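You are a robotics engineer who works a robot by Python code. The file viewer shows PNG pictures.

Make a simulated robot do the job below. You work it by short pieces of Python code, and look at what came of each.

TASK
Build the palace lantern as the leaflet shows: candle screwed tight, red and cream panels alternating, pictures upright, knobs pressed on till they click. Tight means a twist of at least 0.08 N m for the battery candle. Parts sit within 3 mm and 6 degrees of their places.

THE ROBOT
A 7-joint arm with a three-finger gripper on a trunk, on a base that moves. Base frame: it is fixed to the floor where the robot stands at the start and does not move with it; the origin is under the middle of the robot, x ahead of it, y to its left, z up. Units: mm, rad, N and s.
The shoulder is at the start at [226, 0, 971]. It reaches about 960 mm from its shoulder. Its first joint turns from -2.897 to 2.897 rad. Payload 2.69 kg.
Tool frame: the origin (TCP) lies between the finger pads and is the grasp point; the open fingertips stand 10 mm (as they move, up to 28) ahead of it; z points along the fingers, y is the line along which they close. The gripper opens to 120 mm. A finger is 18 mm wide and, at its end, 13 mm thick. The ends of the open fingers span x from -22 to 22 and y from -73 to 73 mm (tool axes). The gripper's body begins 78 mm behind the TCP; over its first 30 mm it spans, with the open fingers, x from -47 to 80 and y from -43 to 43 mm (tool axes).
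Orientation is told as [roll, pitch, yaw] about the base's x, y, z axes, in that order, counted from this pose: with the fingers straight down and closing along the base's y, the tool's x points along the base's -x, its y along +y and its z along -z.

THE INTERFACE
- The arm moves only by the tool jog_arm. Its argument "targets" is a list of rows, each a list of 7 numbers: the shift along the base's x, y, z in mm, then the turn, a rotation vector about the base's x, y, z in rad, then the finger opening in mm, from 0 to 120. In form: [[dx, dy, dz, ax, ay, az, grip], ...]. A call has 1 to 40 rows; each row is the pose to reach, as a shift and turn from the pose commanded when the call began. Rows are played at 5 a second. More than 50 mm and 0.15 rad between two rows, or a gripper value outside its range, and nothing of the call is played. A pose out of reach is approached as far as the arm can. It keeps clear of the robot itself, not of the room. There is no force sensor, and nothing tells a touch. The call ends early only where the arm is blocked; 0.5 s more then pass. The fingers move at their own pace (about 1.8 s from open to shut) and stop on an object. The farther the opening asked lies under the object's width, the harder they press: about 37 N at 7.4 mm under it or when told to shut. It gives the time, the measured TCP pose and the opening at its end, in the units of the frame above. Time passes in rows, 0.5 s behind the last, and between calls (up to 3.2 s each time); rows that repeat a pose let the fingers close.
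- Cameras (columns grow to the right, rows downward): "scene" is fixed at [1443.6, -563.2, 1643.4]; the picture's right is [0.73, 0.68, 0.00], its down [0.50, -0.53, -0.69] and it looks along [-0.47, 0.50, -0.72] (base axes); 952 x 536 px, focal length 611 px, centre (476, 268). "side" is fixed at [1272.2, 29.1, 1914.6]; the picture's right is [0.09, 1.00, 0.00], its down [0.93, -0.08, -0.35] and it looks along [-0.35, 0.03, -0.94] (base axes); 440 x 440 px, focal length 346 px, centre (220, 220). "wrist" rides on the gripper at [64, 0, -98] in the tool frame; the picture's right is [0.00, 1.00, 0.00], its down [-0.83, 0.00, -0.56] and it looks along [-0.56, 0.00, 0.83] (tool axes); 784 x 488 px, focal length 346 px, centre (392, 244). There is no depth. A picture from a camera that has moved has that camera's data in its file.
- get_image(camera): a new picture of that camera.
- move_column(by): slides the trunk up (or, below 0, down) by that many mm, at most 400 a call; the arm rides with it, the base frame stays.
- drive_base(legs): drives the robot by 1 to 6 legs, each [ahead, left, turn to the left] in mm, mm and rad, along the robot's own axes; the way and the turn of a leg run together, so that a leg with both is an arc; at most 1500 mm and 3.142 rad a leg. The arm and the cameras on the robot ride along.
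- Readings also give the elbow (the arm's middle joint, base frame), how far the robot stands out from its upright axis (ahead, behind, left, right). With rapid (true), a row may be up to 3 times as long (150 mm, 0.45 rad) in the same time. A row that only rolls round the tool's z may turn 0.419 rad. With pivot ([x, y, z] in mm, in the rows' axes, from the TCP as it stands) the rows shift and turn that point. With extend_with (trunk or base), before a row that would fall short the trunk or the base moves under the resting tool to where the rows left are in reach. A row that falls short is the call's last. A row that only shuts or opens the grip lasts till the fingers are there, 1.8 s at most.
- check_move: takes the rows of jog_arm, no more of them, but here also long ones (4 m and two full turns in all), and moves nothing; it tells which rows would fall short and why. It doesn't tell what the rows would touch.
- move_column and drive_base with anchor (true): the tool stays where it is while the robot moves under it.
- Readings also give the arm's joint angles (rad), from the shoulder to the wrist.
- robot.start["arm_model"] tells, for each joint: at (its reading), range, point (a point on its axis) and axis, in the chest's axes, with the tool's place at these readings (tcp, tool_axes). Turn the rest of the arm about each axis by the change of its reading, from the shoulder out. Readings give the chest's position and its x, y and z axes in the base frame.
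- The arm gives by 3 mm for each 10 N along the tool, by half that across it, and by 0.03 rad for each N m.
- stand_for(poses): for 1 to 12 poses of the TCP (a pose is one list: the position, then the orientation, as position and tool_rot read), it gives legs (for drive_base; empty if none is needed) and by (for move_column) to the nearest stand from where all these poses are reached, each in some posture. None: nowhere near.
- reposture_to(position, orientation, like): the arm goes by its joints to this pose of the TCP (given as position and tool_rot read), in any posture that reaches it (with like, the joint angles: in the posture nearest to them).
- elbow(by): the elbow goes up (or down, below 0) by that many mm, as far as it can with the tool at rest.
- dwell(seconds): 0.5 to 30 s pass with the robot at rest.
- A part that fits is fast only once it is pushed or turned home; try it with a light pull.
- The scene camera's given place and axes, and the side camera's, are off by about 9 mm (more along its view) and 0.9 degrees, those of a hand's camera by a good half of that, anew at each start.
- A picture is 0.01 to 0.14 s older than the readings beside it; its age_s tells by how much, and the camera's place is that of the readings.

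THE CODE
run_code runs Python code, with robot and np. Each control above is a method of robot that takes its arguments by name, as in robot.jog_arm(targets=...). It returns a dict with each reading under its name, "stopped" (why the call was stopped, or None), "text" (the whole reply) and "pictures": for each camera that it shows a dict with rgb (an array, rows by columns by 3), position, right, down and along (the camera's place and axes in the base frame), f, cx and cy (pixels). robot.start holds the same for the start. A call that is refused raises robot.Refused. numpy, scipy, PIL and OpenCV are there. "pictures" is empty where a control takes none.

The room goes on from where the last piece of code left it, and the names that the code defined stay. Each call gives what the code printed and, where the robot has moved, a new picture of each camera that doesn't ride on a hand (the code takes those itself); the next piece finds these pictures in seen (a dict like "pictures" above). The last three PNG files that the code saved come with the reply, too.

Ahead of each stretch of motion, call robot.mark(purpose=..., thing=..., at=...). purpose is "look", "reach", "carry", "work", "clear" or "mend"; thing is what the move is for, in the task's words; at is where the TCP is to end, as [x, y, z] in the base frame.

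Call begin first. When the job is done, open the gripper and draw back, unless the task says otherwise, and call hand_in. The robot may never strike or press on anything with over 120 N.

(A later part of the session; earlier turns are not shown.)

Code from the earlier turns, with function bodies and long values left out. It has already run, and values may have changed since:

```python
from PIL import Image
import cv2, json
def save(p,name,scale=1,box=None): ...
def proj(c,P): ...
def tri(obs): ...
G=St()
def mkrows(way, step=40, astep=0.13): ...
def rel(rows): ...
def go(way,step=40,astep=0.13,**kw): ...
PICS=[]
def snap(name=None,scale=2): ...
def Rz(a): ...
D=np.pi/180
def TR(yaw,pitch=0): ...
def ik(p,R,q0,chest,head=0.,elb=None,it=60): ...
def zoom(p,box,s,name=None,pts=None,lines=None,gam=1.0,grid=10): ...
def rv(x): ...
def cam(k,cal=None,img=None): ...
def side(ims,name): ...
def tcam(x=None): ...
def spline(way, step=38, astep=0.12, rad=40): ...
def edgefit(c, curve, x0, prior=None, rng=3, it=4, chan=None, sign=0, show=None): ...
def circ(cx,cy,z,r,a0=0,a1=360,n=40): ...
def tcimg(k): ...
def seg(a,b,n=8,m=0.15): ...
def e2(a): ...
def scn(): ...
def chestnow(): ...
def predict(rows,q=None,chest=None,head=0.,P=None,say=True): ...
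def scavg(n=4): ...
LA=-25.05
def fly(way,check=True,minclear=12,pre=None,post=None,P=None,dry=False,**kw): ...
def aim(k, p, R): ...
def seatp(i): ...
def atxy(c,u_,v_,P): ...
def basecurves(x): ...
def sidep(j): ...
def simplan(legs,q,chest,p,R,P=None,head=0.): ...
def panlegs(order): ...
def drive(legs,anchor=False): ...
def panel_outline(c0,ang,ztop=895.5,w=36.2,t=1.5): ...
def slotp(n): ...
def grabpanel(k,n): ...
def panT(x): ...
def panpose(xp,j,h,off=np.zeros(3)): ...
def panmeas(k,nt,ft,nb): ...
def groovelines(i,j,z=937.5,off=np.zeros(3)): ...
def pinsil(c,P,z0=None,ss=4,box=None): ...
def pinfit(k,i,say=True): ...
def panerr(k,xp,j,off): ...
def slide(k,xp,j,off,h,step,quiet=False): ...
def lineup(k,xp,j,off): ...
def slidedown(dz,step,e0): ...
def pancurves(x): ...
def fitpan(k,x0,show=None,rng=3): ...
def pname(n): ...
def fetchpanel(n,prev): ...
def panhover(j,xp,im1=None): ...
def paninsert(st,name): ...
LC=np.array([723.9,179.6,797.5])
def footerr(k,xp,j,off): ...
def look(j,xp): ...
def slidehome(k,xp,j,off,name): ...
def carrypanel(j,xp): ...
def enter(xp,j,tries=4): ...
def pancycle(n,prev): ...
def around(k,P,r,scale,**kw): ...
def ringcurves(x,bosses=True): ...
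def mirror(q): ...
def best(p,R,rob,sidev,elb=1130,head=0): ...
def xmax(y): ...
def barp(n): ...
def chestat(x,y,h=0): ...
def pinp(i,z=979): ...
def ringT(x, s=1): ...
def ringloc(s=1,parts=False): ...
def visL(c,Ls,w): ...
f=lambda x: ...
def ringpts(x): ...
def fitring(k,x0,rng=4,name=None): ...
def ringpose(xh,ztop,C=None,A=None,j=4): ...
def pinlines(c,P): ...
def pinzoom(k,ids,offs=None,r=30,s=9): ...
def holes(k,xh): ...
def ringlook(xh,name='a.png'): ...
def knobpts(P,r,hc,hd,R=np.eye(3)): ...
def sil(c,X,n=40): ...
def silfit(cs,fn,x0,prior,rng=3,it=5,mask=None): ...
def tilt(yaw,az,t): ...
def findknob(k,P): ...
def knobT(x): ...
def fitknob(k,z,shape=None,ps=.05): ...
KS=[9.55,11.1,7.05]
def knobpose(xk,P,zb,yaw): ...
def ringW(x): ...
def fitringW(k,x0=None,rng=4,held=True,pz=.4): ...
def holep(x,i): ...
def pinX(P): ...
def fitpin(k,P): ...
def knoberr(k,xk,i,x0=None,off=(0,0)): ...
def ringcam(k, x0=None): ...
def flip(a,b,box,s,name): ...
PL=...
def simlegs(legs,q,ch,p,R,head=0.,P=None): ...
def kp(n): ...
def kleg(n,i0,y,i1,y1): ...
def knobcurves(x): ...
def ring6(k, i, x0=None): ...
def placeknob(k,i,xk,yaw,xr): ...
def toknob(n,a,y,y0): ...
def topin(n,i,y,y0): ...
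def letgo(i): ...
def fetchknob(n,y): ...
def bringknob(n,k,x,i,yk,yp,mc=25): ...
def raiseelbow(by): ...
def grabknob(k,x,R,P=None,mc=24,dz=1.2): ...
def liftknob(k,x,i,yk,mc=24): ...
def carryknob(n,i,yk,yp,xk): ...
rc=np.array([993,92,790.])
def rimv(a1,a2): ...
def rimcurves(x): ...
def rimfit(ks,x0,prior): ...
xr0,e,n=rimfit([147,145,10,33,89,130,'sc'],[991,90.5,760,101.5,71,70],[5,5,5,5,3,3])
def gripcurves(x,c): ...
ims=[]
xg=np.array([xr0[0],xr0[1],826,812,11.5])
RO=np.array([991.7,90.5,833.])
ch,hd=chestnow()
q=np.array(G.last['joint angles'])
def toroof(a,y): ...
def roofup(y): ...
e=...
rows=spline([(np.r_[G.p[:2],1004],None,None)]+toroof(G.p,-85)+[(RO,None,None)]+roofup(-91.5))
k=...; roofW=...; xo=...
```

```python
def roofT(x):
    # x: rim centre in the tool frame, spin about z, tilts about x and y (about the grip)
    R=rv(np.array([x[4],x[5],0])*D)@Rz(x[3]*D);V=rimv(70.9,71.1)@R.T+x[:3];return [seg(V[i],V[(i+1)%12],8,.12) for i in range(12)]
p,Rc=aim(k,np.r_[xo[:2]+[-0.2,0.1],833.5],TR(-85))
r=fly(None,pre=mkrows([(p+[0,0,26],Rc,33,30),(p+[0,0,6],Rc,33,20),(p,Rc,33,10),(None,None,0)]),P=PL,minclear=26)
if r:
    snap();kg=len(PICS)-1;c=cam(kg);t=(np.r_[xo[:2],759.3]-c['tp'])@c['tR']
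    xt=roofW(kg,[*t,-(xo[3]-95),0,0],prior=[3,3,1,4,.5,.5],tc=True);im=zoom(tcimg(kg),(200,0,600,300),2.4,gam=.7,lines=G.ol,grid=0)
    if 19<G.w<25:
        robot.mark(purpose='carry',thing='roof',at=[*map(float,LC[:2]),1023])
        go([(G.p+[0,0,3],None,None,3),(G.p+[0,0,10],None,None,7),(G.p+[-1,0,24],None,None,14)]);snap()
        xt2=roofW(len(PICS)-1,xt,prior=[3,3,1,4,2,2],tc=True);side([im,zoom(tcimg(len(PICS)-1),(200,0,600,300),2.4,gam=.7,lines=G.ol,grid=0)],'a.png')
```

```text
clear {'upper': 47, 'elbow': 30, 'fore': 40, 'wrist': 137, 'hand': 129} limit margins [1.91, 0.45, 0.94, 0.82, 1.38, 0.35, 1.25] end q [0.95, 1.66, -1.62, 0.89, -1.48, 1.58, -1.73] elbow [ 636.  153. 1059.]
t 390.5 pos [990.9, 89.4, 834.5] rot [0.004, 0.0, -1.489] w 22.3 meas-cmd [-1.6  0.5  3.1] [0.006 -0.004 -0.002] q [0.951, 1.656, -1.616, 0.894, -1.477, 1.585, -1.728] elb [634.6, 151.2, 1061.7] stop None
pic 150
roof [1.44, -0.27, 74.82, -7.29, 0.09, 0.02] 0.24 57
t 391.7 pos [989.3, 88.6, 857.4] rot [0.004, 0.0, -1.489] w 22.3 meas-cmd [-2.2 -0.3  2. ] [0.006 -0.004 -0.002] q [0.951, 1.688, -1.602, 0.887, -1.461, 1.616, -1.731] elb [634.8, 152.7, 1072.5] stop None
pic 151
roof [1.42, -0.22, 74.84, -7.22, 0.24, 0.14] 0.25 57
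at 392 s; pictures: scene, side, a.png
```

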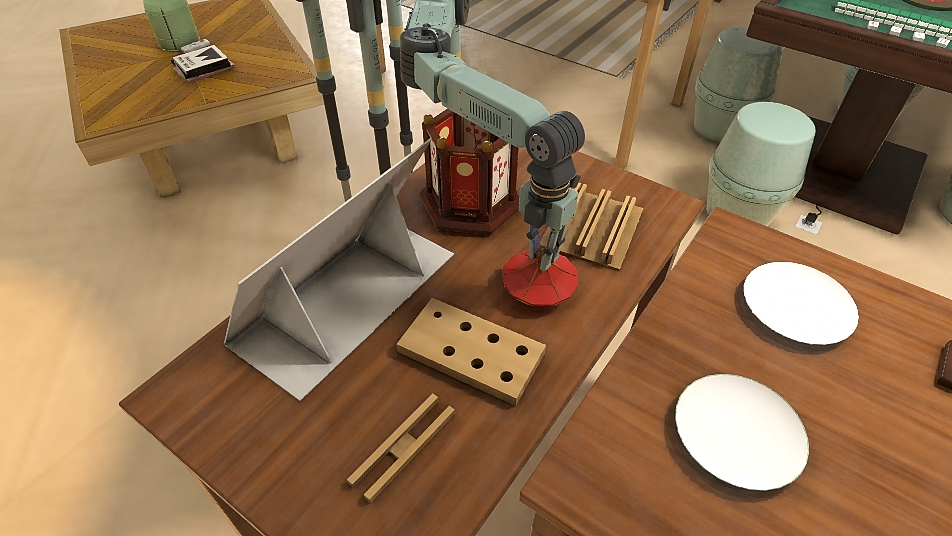

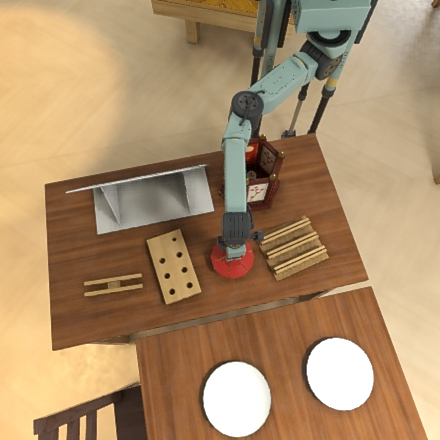

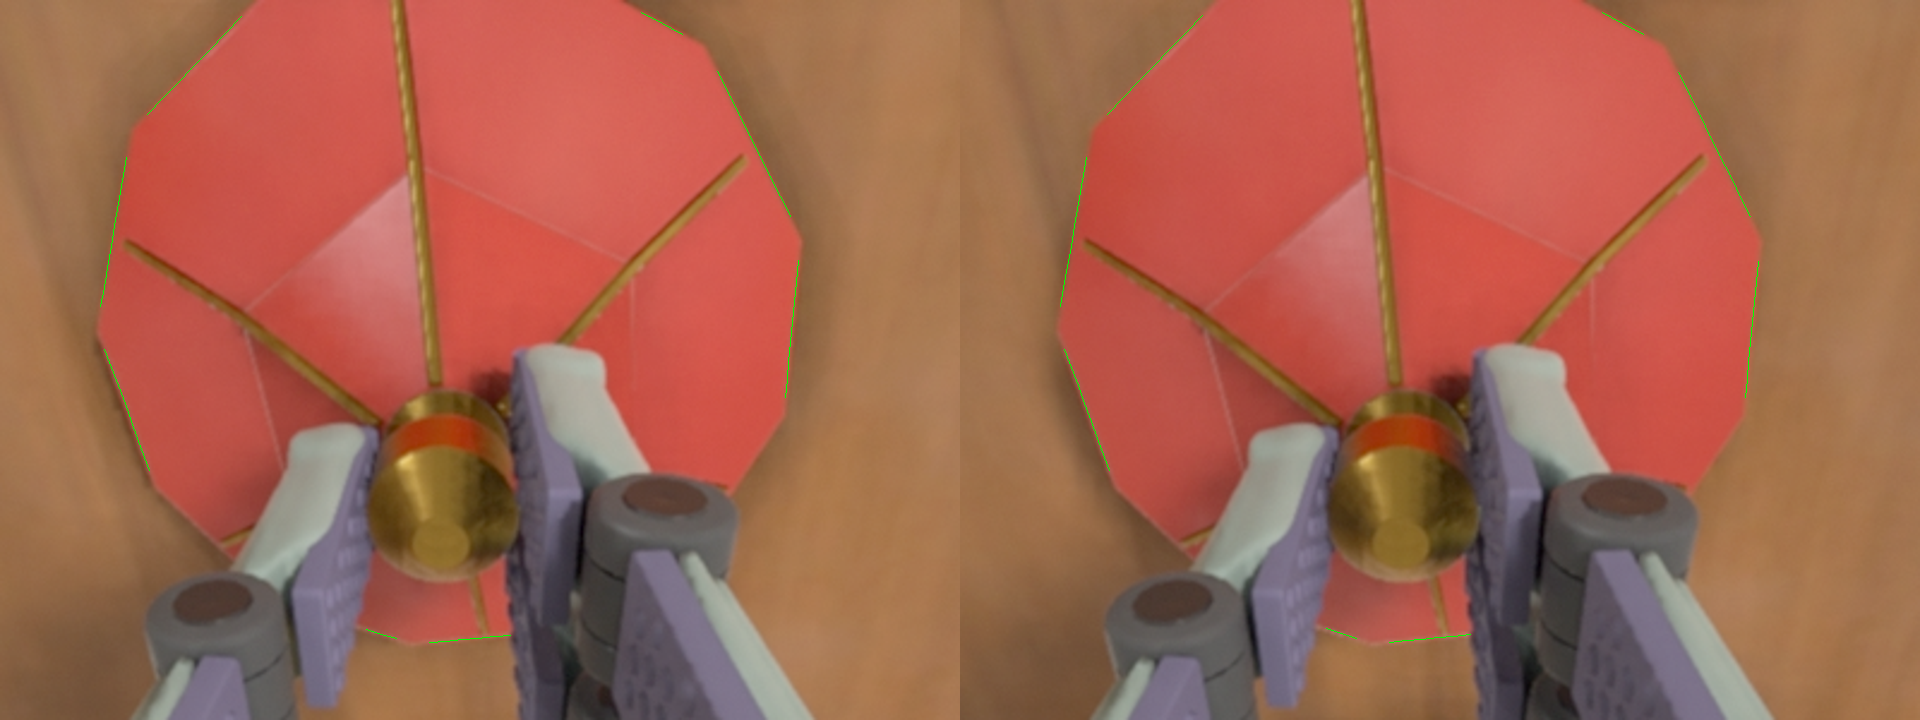

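```python
xt=(xt+xt2)/2
def roofpose(xt,C,A,zr):
    R=TR(A+120-180+xt[3]);return np.r_[C[:2],zr]-R@xt[:3],R
p,R=roofpose(xt,LC,LA,982);p=p-[-1.5,0,2];p0=G.p.copy()
way=[(p0+[-5,2,40],None,None,30),([950,104,990],None,None,40),([900,122,1070],TR(-90),None,50),(p+[14,-5,14],R,None,14),(p,R,None)]
dm=[]
for pp,RR,_ in spline(way,step=10):
    W=np.vstack([circ(0,0,73,74),circ(0,0,86,70)])@RR.T+pp
    dm.append(np.linalg.norm(W[:,None]-PL[None],axis=2).min())
print('roof to things',np.round(dm).astype(int).tolist())
_vis=visL
def roofmask(on,xt=None):
    global visL
    if not on: visL=_vis;return
    h=cv2.convexHull(proj(tcam(),np.vstack(roofT(xt))).astype(np.float32))
    visL=lambda c,Ls,w:[m&np.array([cv2.pointPolygonTest(h,(float(a),float(b)),True)<-6 for a,b in proj(c,L)]) for m,L in zip(_vis(c,Ls,w),Ls)]
def rooflook(xt,name='a.png'):
    snap();k=len(PICS)-1;x2=roofW(k,xt,prior=[3,3,.1,4,.3,.3],tc=True,rng=3);ol=G.ol
    roofmask(True,x2)
    try: xr=fitringW(k,np.array([LC[0],LC[1],946.5,LA]),held=False)
    finally: roofmask(False)
    c=cam(k);o=c['tp']+c['tR']@x2[:3];v=c['tR']@e2(x2[3]);da=(np.degrees(np.arctan2(v[1],v[0]))-xr[3]+30)%60-30
    print('roof - ring',(o-xr[:3]).round(2),'turn %.2f'%da)
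    zoom(c,(160,0,610,330),4,name,gam=.65,lines=G.rl+ol,grid=0);return k,x2,xr,o-xr[:3],da
if min(dm)>5:
    r=fly(way,P=PL,minclear=25)
    if r and G.w>19: k,x2,xr,d,da=rooflook(xt)
```

```text
roof to things [195, 186, 177, 168, 159, 150, 141, 131, 122, 113, 104, 96, 87, 79, 71, 63, 56, 49, 44, 40, 36, 32, 28, 22, 18, 17, 17, 21, 25, 30, 26, 22, 20, 18, 18, 18, 18, 18, 18, 17, 14, 9, 9]
clear {'upper': 64, 'elbow': 45, 'fore': 56, 'wrist': 139, 'hand': 69} limit margins [1.17, 0.15, 0.97, 0.69, 1.41, 0.16, 1.27] end q [1.7, 1.97, -1.14, 1.87, -1.05, 1.82, -1.22] elbow [ 389.  101. 1184.]
t 394.7 pos [722.9, 178.4, 1057.1] rot [0.004, 0.0, -1.612] w 22.3 meas-cmd [-2.7  0.2  2.3] [-0.000 -0.004 -0.001] q [1.681, 1.936, -1.115, 1.871, -1.066, 1.859, -1.194] elb [393.7, 96.4, 1174.5] stop None
pic 152
roof [1.61, -0.25, 74.85, -7.07, 0.07, 0.1] 0.21 57
ring [0.07, -0.19, -1.0, 0.0] 0.27 29
roof - ring [-0.4  0.5 35.9] turn -0.16
at 395 s; pictures: scene, side, a.png
```

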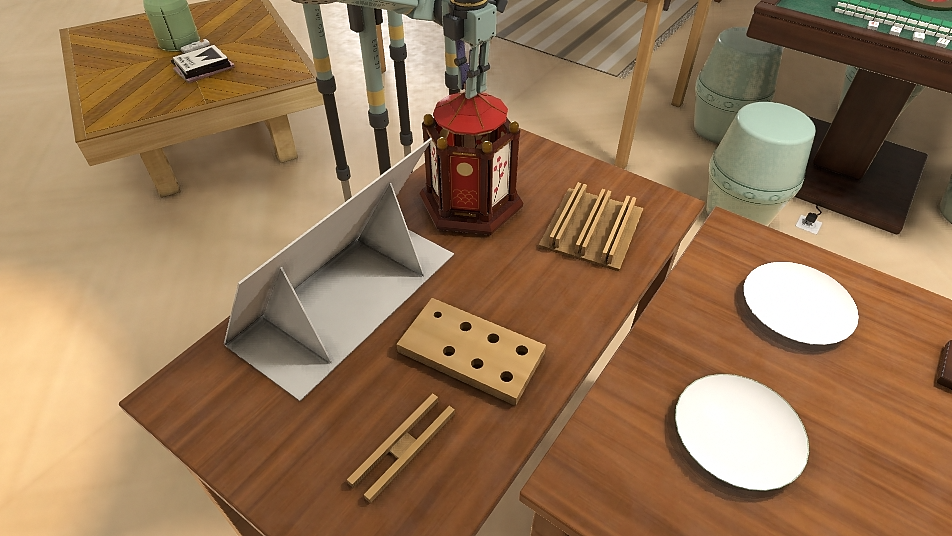

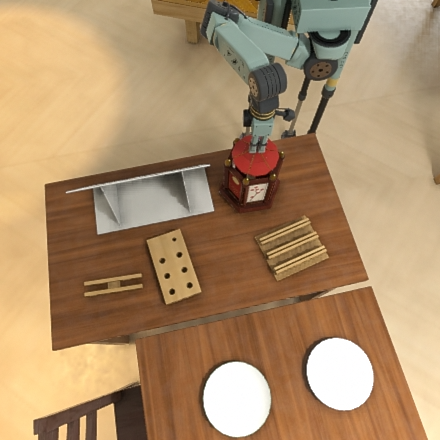

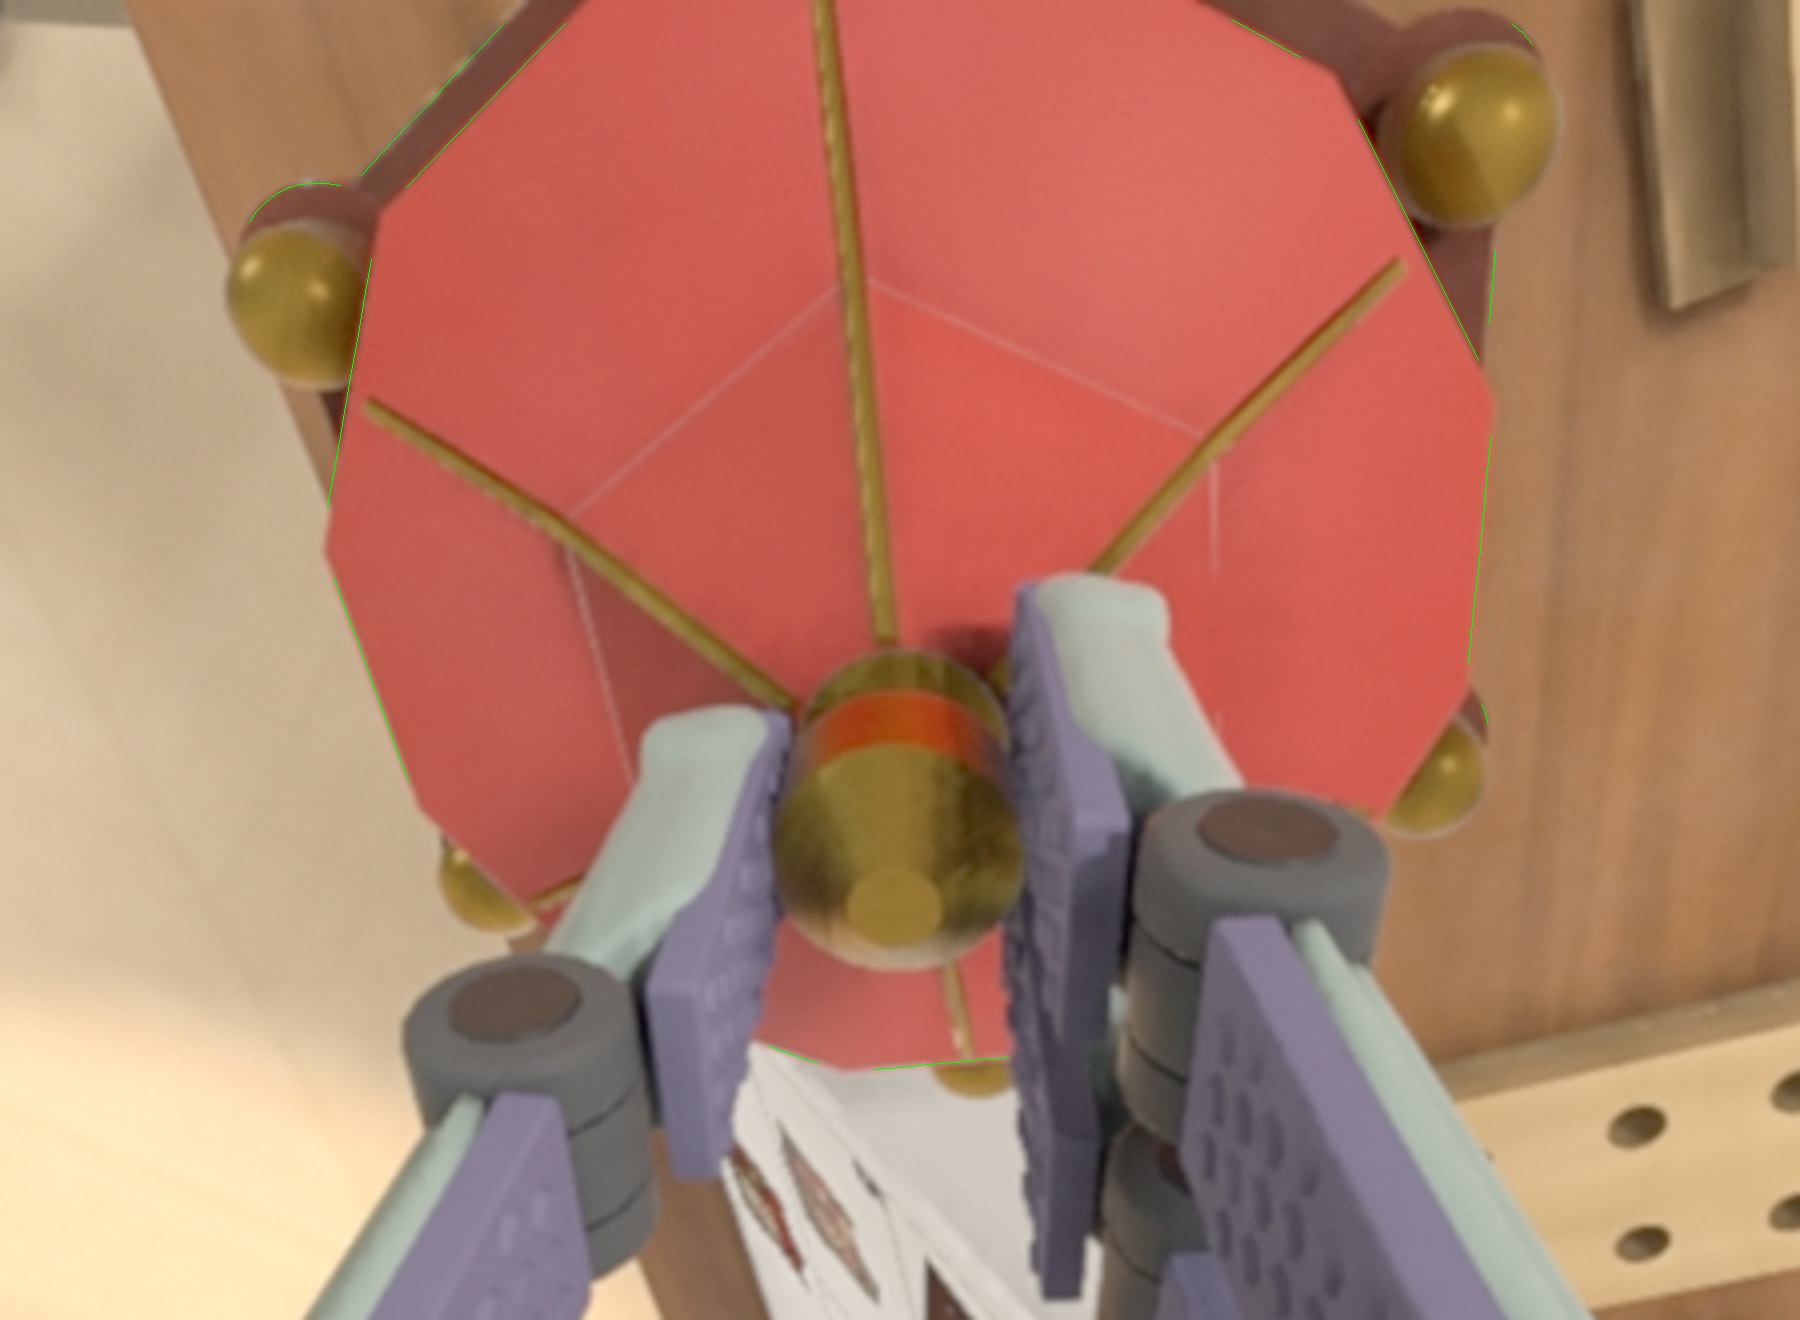

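```python
go([(G.p-np.r_[d[:2]*.8,d[2]-21],None,None,15),(G.p-np.r_[d[:2]*.8,d[2]-14],None,None,7)])
k,x2,xr,d,da=rooflook(xt)
```

```text
t 395.6 pos [725.0, 177.3, 1035.7] rot [0.003, 0.0, -1.612] w 22.3 meas-cmd [-0.9 -0.5  2.8] [-0.000 -0.003 -0.001] q [1.684, 1.906, -1.145, 1.909, -1.098, 1.829, -1.183] elb [388.3, 93.0, 1161.3] stop None
pic 153
roof [1.63, -0.2, 74.79, -7.29, 0.21, 0.02] 0.26 57
ring [0.31, -0.6, -1.52, 0.07] 0.24 58
roof - ring [ 0.8  0.2 15.3] turn 0.03
at 396 s; pictures: scene, side, a.png
```

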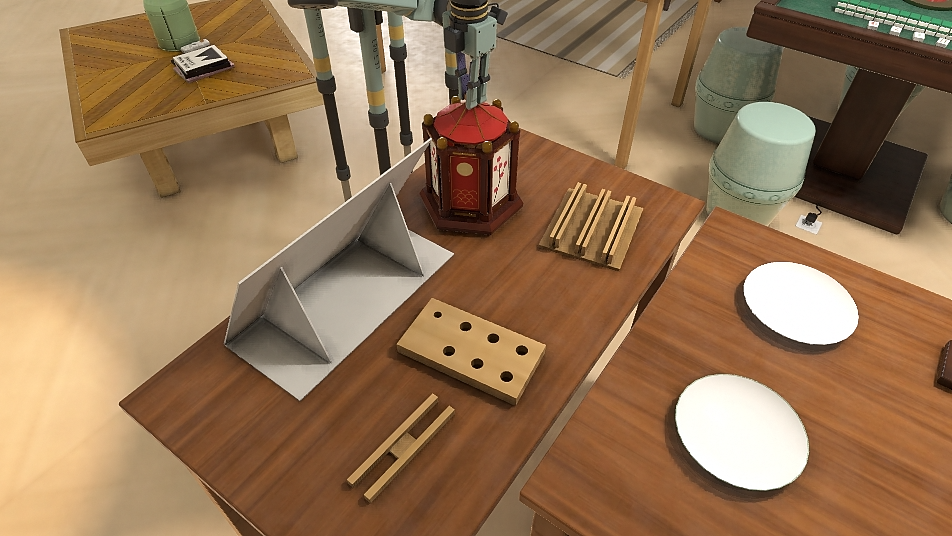

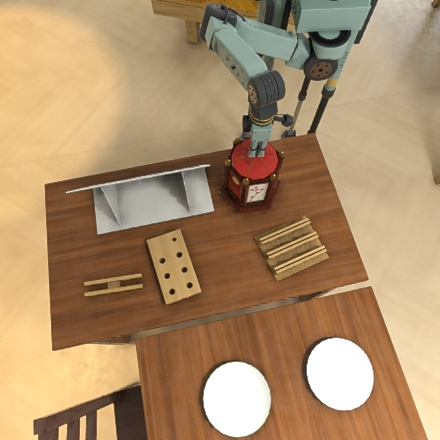

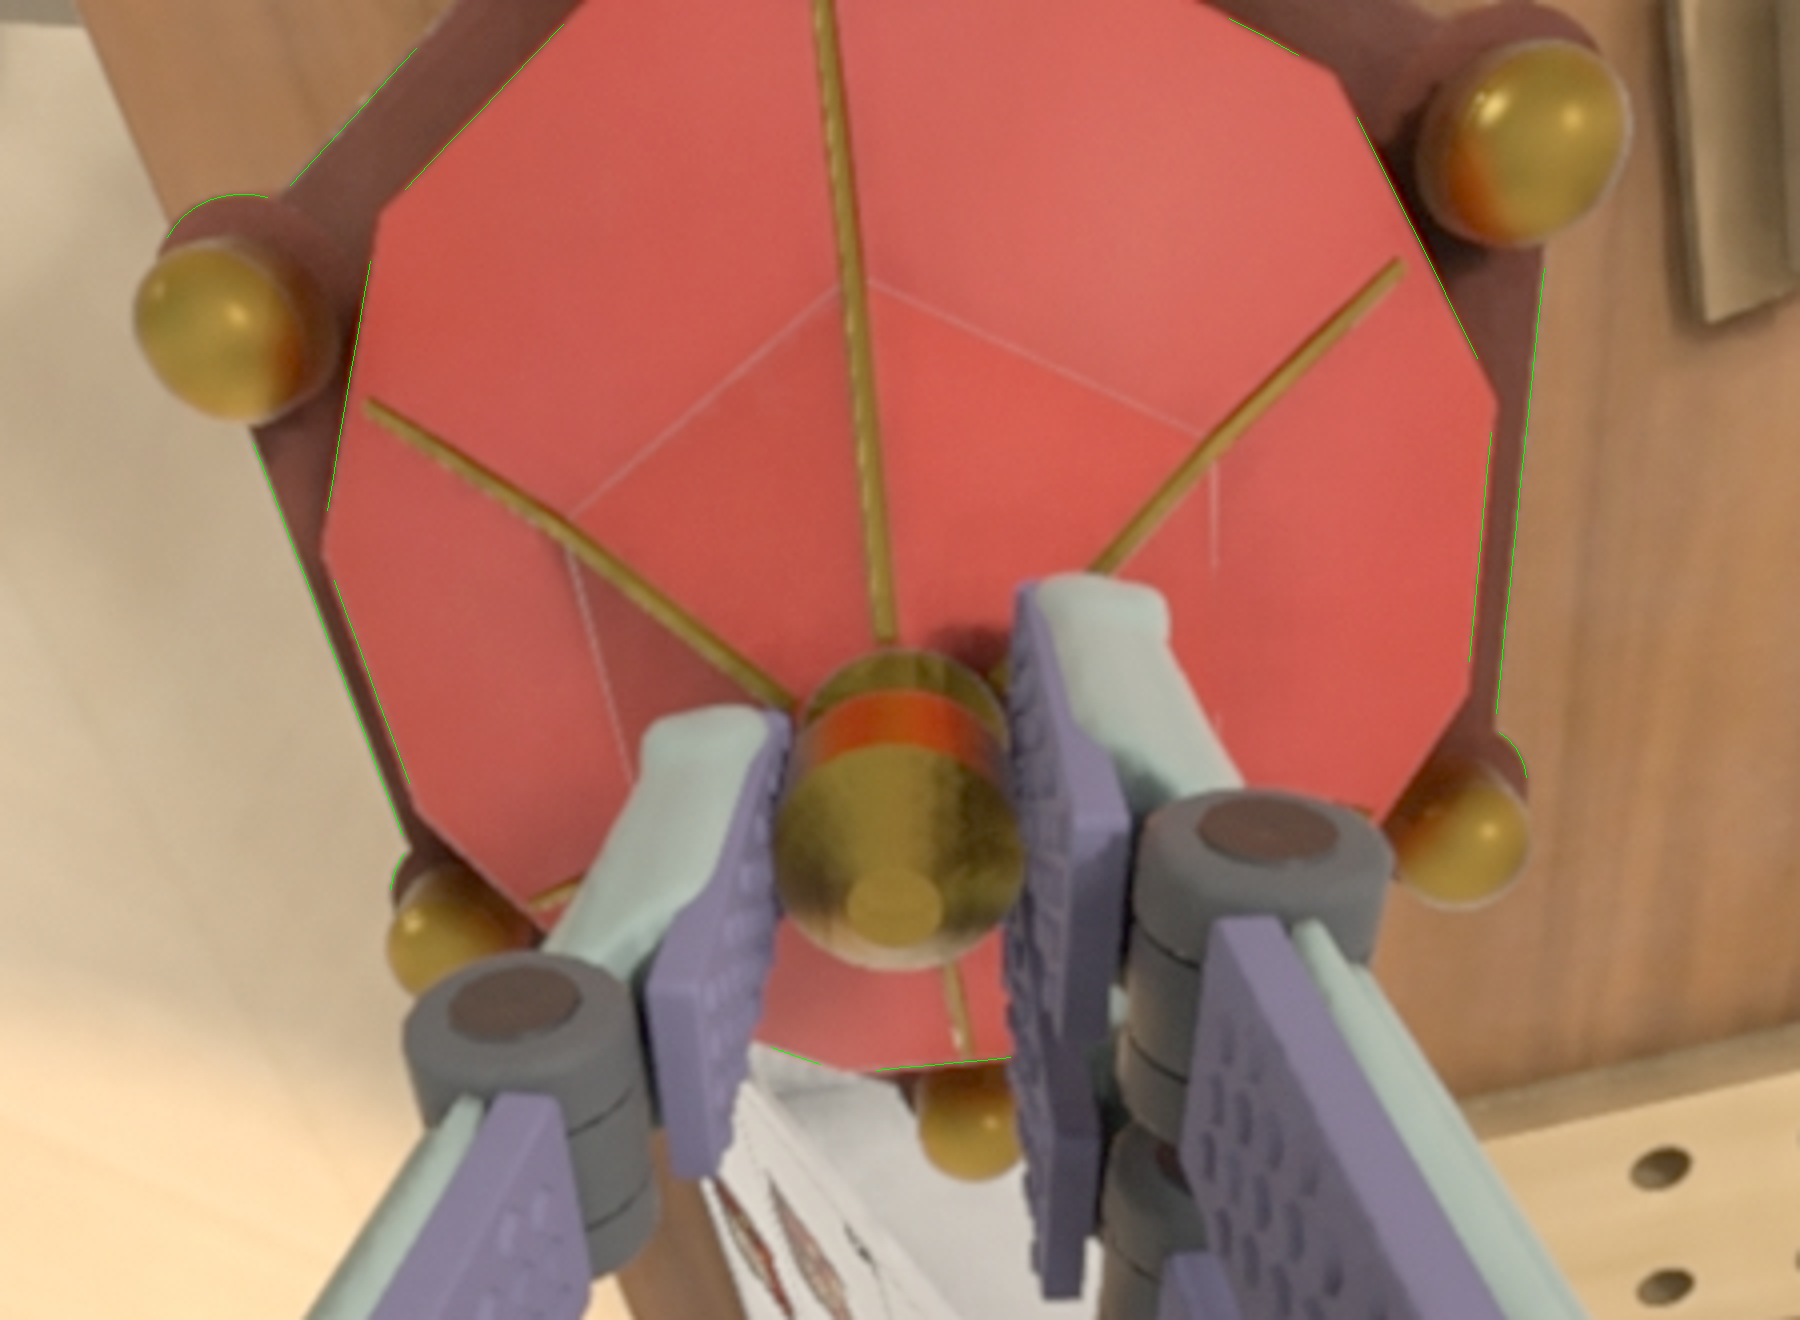

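```python
e0=cam(k)['tp']-G.p
robot.mark(purpose='work',thing='roof',at=[*map(float,LC[:2]),1023.5])
go([(G.p-np.r_[d[:2]*.8,3],None,None,3),(G.p-np.r_[d[:2]*.8,d[2]-0.3],None,None,4)])
print('give',(G.mp-G.p-e0).round(1))
k,x2,xr,d,da=rooflook(xt)
zoom(scn(),(410,70,540,240),7,'c.png',gam=.7,grid=0)
```

```text
t 396.7 pos [723.6, 177.5, 1024.1] rot [0.004, 0.0, -1.612] w 22.3 meas-cmd [-1.7 -0.1  6.2] [-0.000 -0.004 -0.001] q [1.689, 1.89, -1.161, 1.932, -1.114, 1.813, -1.178] elb [390.0, 88.7, 1155.5] stop None
give [-0.7  0.2  3.2]
pic 154
roof [1.24, -0.16, 74.82, -7.12, 0.12, -0.11] 0.27 57
ring [-0.32, -0.2, -1.91, 0.1] 0.21 64
roof - ring [-0.   0.   4.2] turn -0.17
at 397 s; pictures: scene, side, a.png, c.png
```

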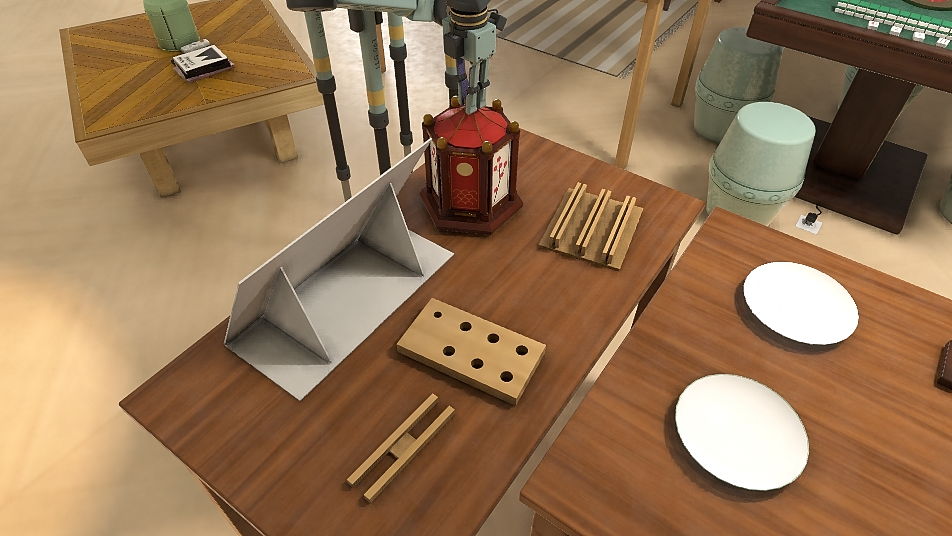

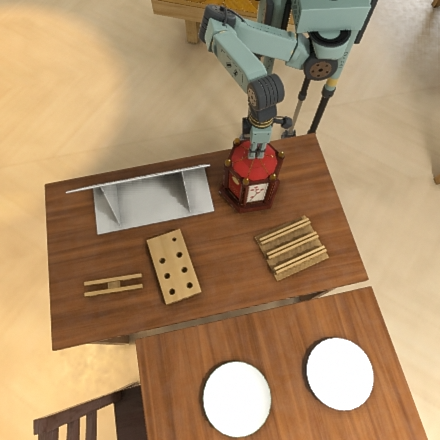

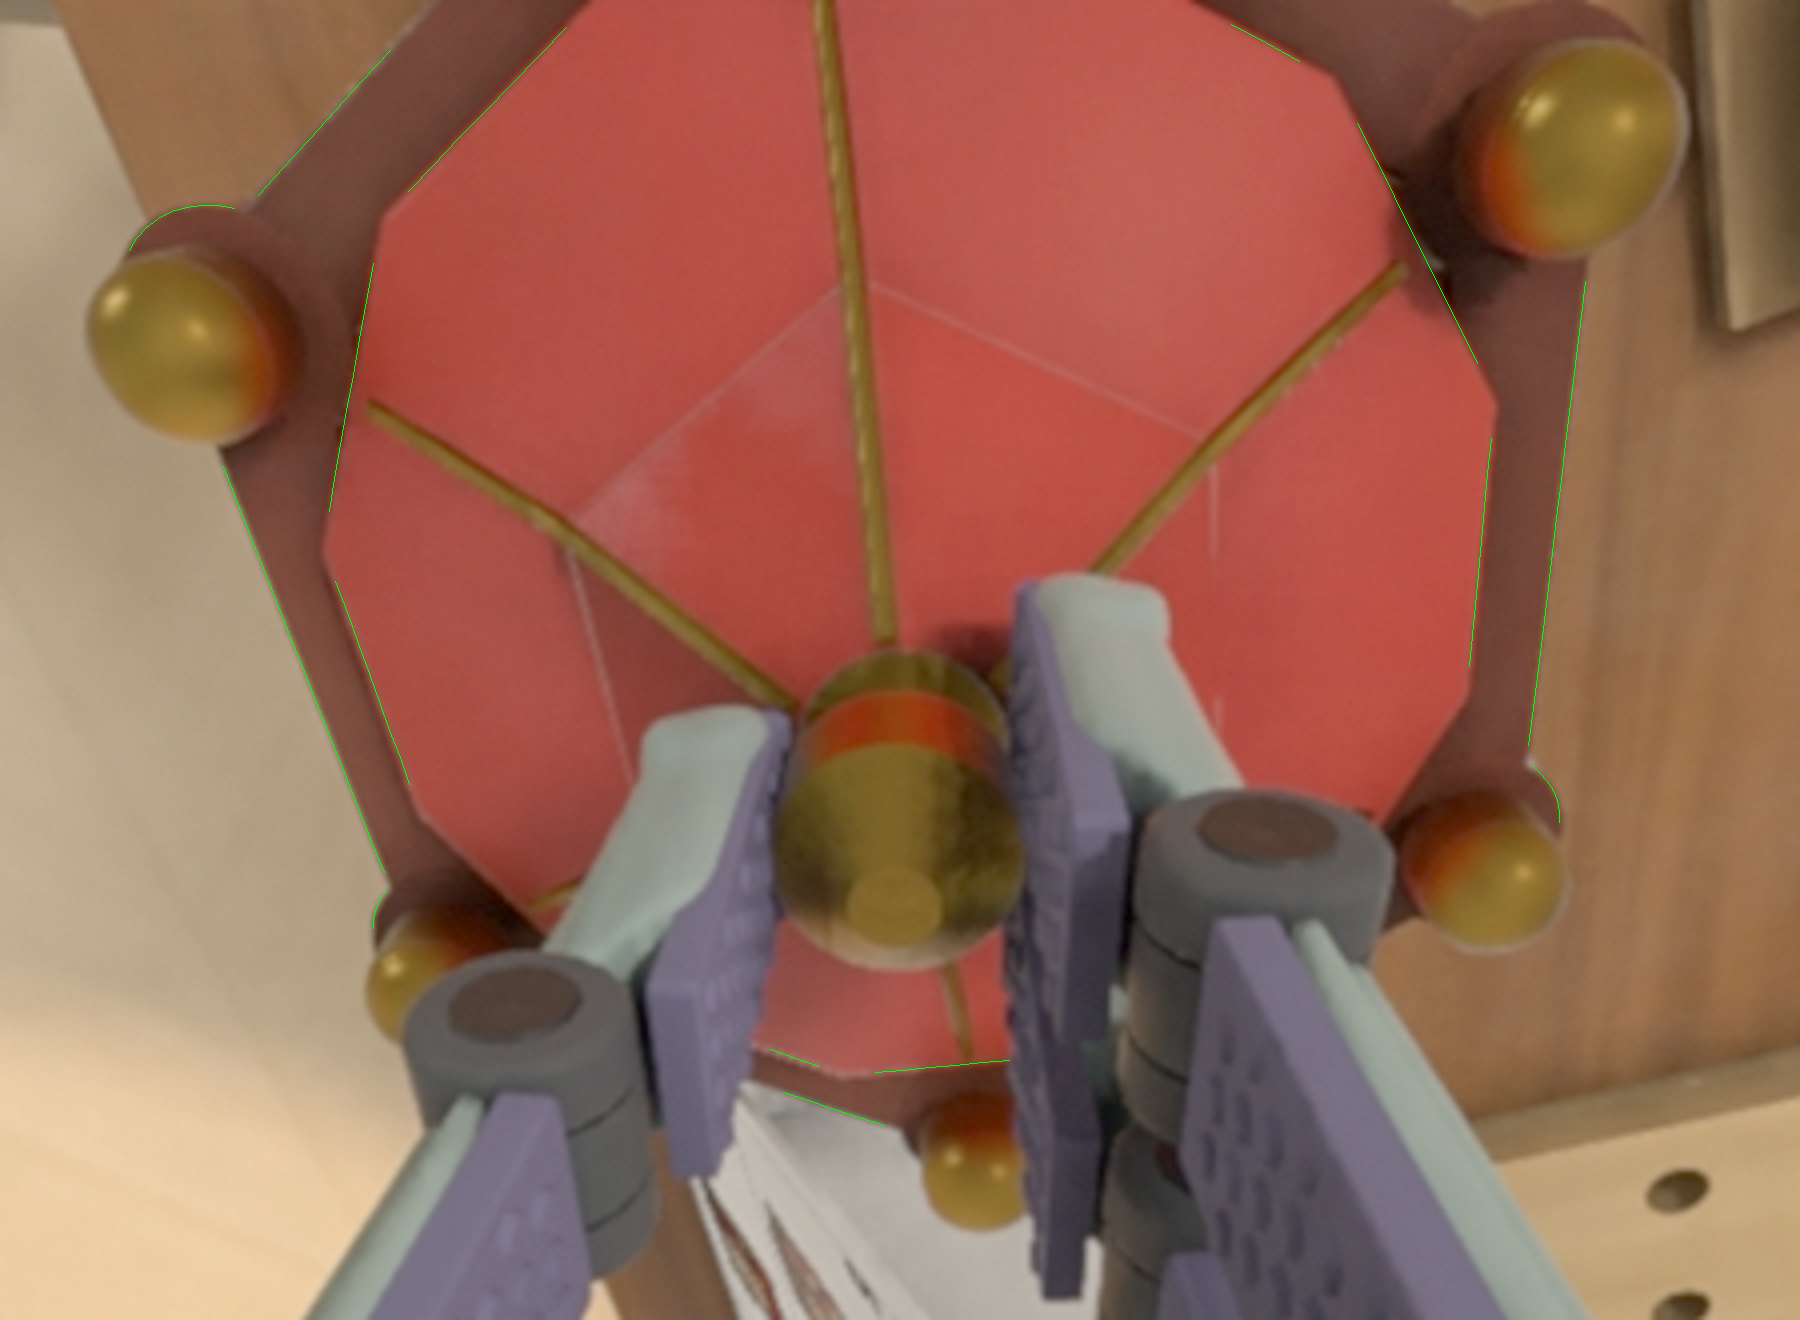

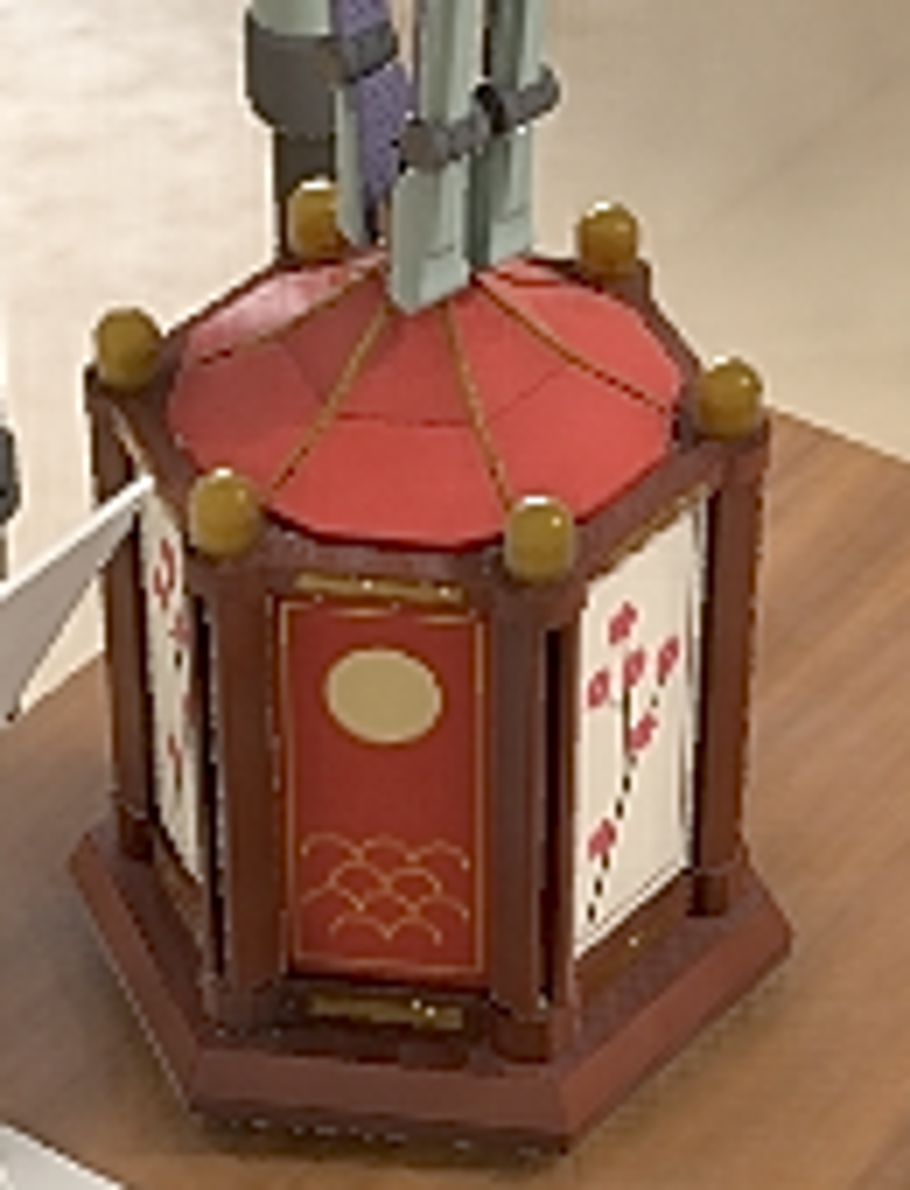

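```python
p1=np.r_[G.p[:2],G.mp[2]-e0[2]-0.5]
robot.mark(purpose='clear',thing='roof',at=[690,345,1080])
r=fly([(np.r_[p1[:2],1068],None,50,22),([690,345,1080],None,80)],pre=[(p1,G.R,G.grip),(p1,G.R,42.)],step=34,P=PL,minclear=20)
snap();k=len(PICS)-1;save(PICS[k],'a.png',2)
zoom(scavg(),(405,70,545,245),8,'c.png',gam=.7,grid=0)
```

```text
clear {'upper': 225, 'elbow': 246, 'fore': 221, 'wrist': 145, 'hand': 39} limit margins [1.16, 0.14, 1.38, 0.44, 1.76, 0.18, 1.79] end q [1.54, 2.02, -0.92, 2.12, -0.83, 1.82, -0.72] elbow [ 435.  113. 1205.]
t 399.7 pos [688.9, 344.8, 1081.8] rot [0.008, 0.006, -1.615] w 79.5 meas-cmd [-1.1 -0.2  1.8] [0.006 -0.008 -0.004] q [1.489, 1.953, -0.883, 2.122, -0.855, 1.874, -0.656] elb [448.8, 105.6, 1186.4] stop None
pic 155
at 400 s; pictures: scene, side, a.png, c.png
```

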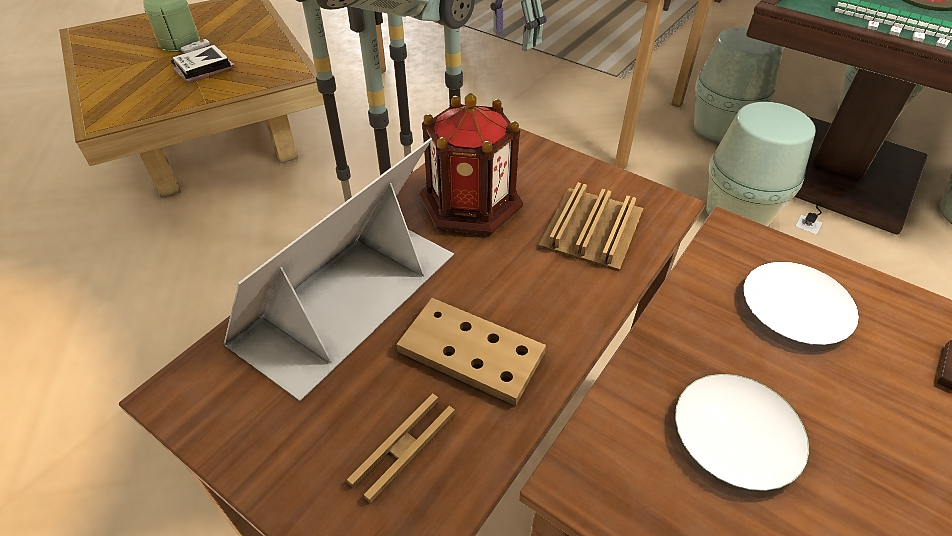

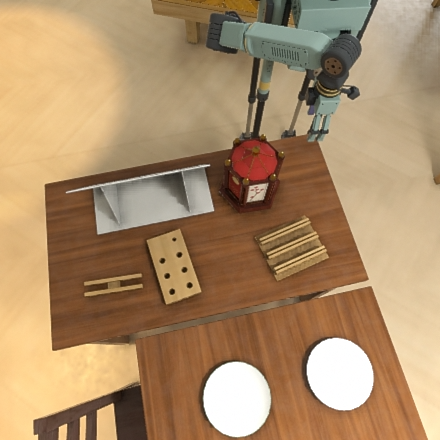

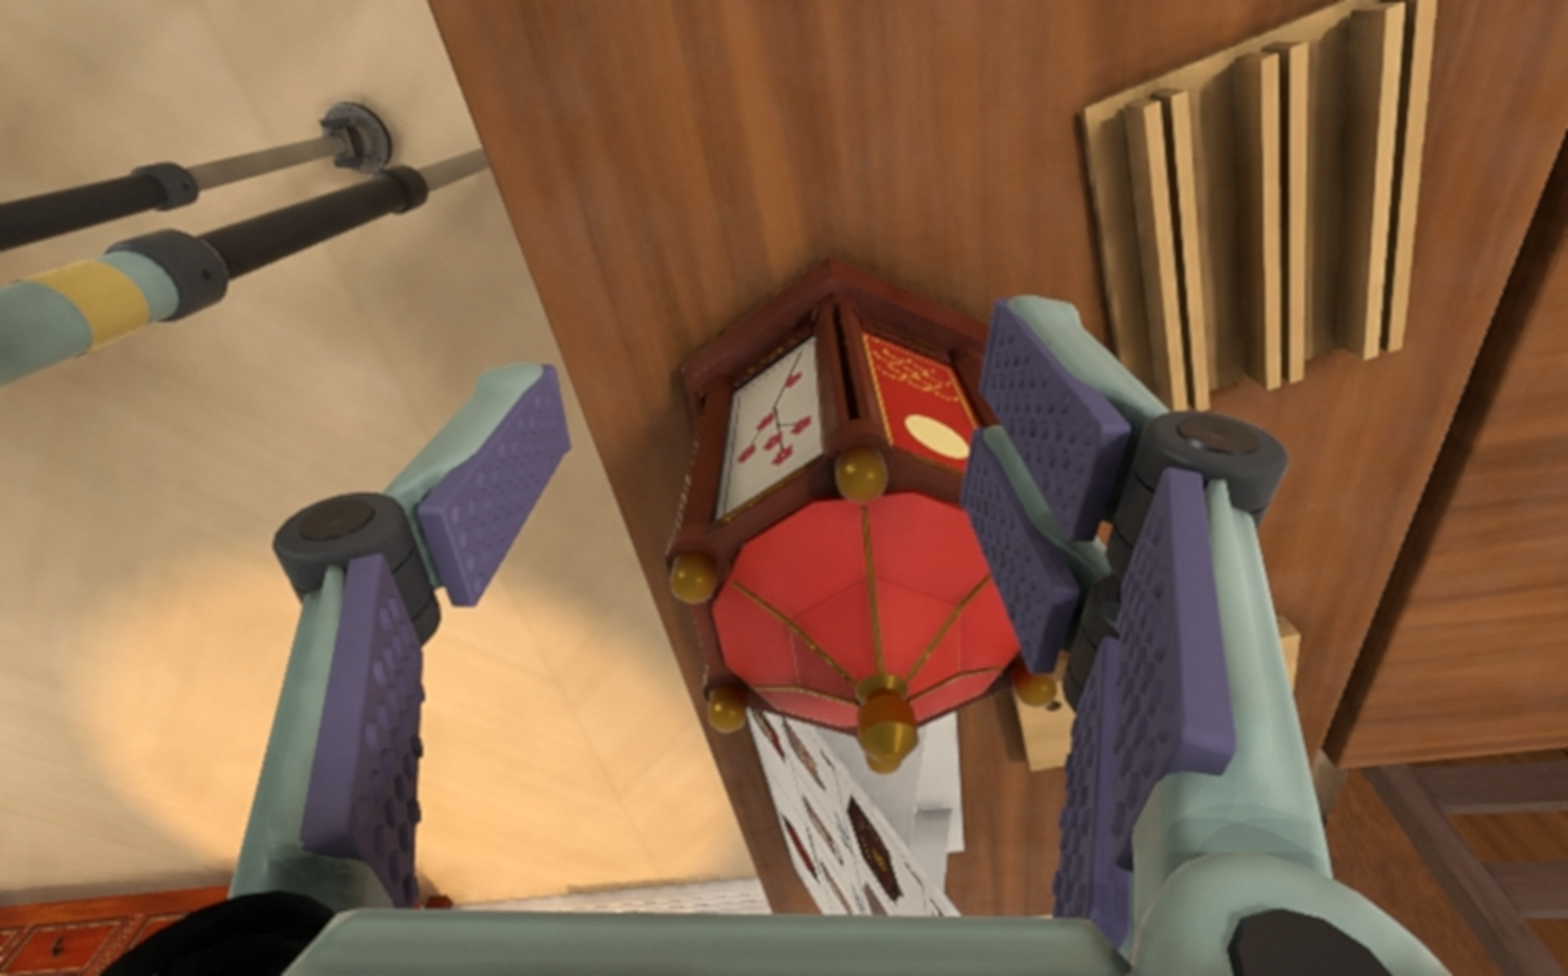

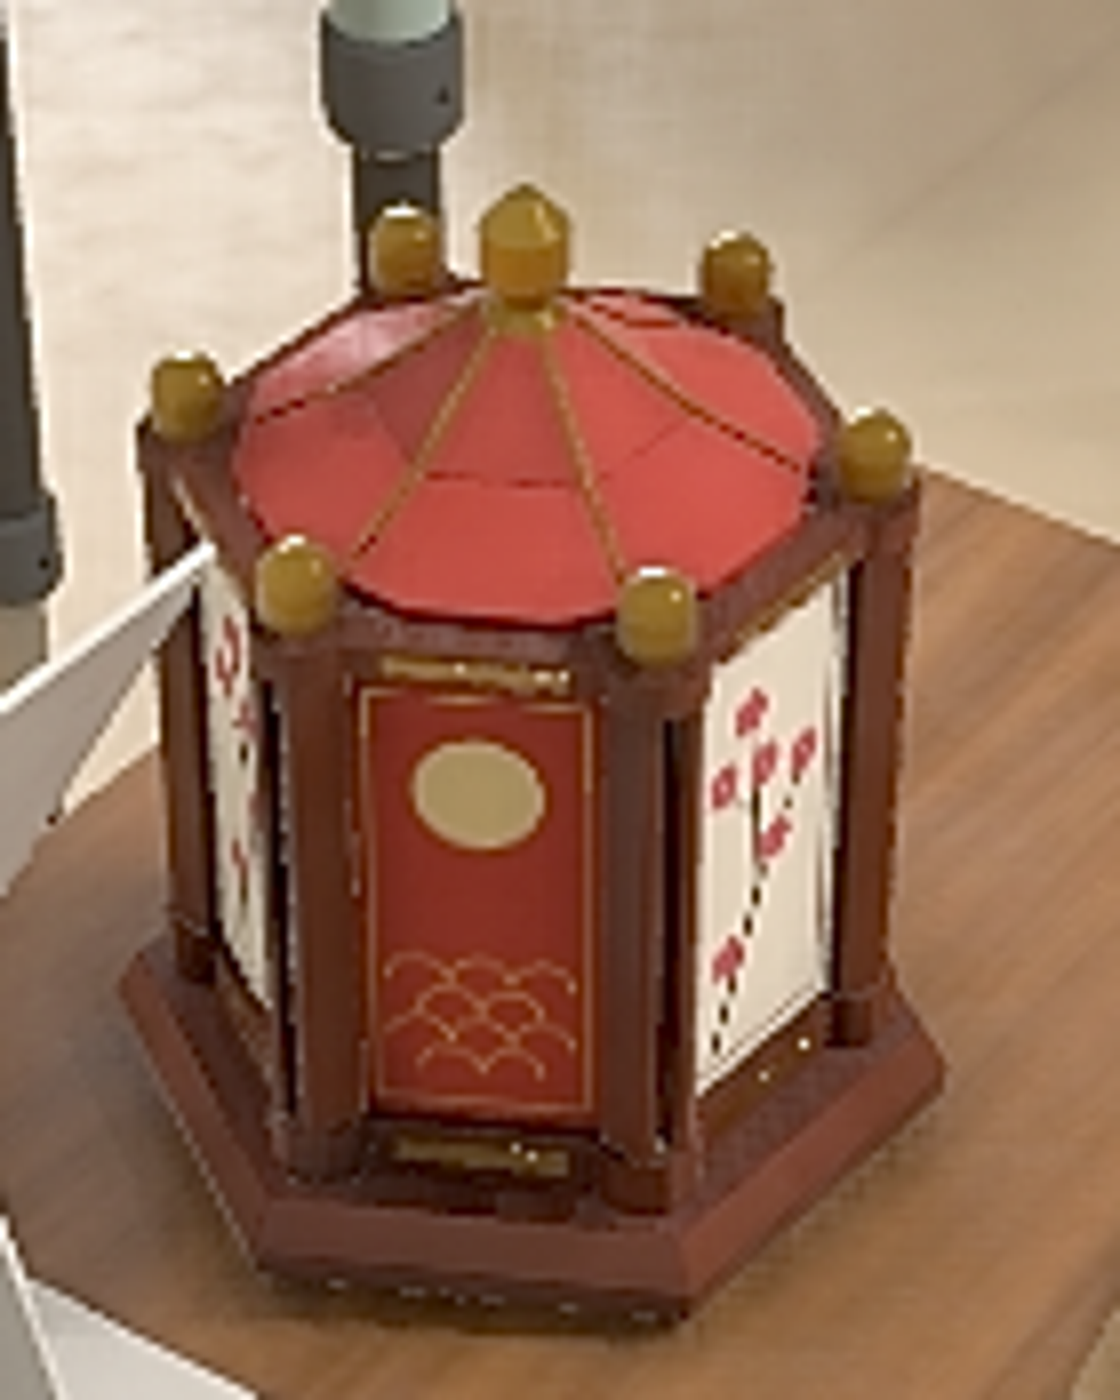

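```python
s=scn();c=cam(155)
xo=edgefit([s,c],lambda x:rimcurves(np.r_[x,70.9,71.1]),[LC[0],LC[1],949.8,LA+120],prior=[4,4,4,4],rng=2.5,it=5,chan=np.array([.7,-.7,0]));print('roof - nominal',(xo[0]-[LC[0],LC[1],949.8,LA+120]).round(1),xo[1:])
for i in range(6):
    P=np.r_[seatp(i)[:2],947.];cs=[s]+([c] if i in (2,3,4) else [])
    x,e,m=silfit(cs,lambda x,ci:knobpts(x,*KS),P,[1,1,4] if len(cs)==1 else [3,3,4],rng=2,it=5);print('knob',i,(x-P).round(1),e)
im1=zoom(s,(410,80,535,240),7,gam=.7,grid=0,lines=[sil(s,knobpts(np.r_[seatp(i)[:2],947.],*KS))[0] for i in range(6)]+[proj(s,L) for L in rimcurves([LC[0],LC[1],949.8,LA+120,70.9,71.1])])
im2=zoom(c,(325,120,540,395),4.07,gam=.7,grid=0,lines=[sil(c,knobpts(np.r_[seatp(i)[:2],947.],*KS))[0] for i in range(6)]+[proj(c,L) for L in rimcurves([LC[0],LC[1],949.8,LA+120,70.9,71.1])]).rotate(180)
side([im1,im2],'a.png')
A,B=[np.array(Image.fromarray(p).convert('L')) for p in (robot.start['pictures']['scene']['rgb'],s['rgb'])]
Image.fromarray(np.dstack([A,B,B])).resize((1904,1072),Image.LANCZOS).save('b.png')
```

```text
roof - nominal [ 1.  -1.6 -0.  -0.4] (0.49, 112)
knob 0 [-0.9 -0.4  0.6] 0.31
knob 1 [0.4 0.4 2.3] 0.33
knob 2 [ 1.3 -3.5 -3.3] 0.42
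knob 3 [ 0.7 -0.6  2.3] 0.25
knob 4 [1.5 2.  1.7] 0.55
knob 5 [ 2.  1. -0.] 0.5
at 400 s; pictures: a.png, b.png
```

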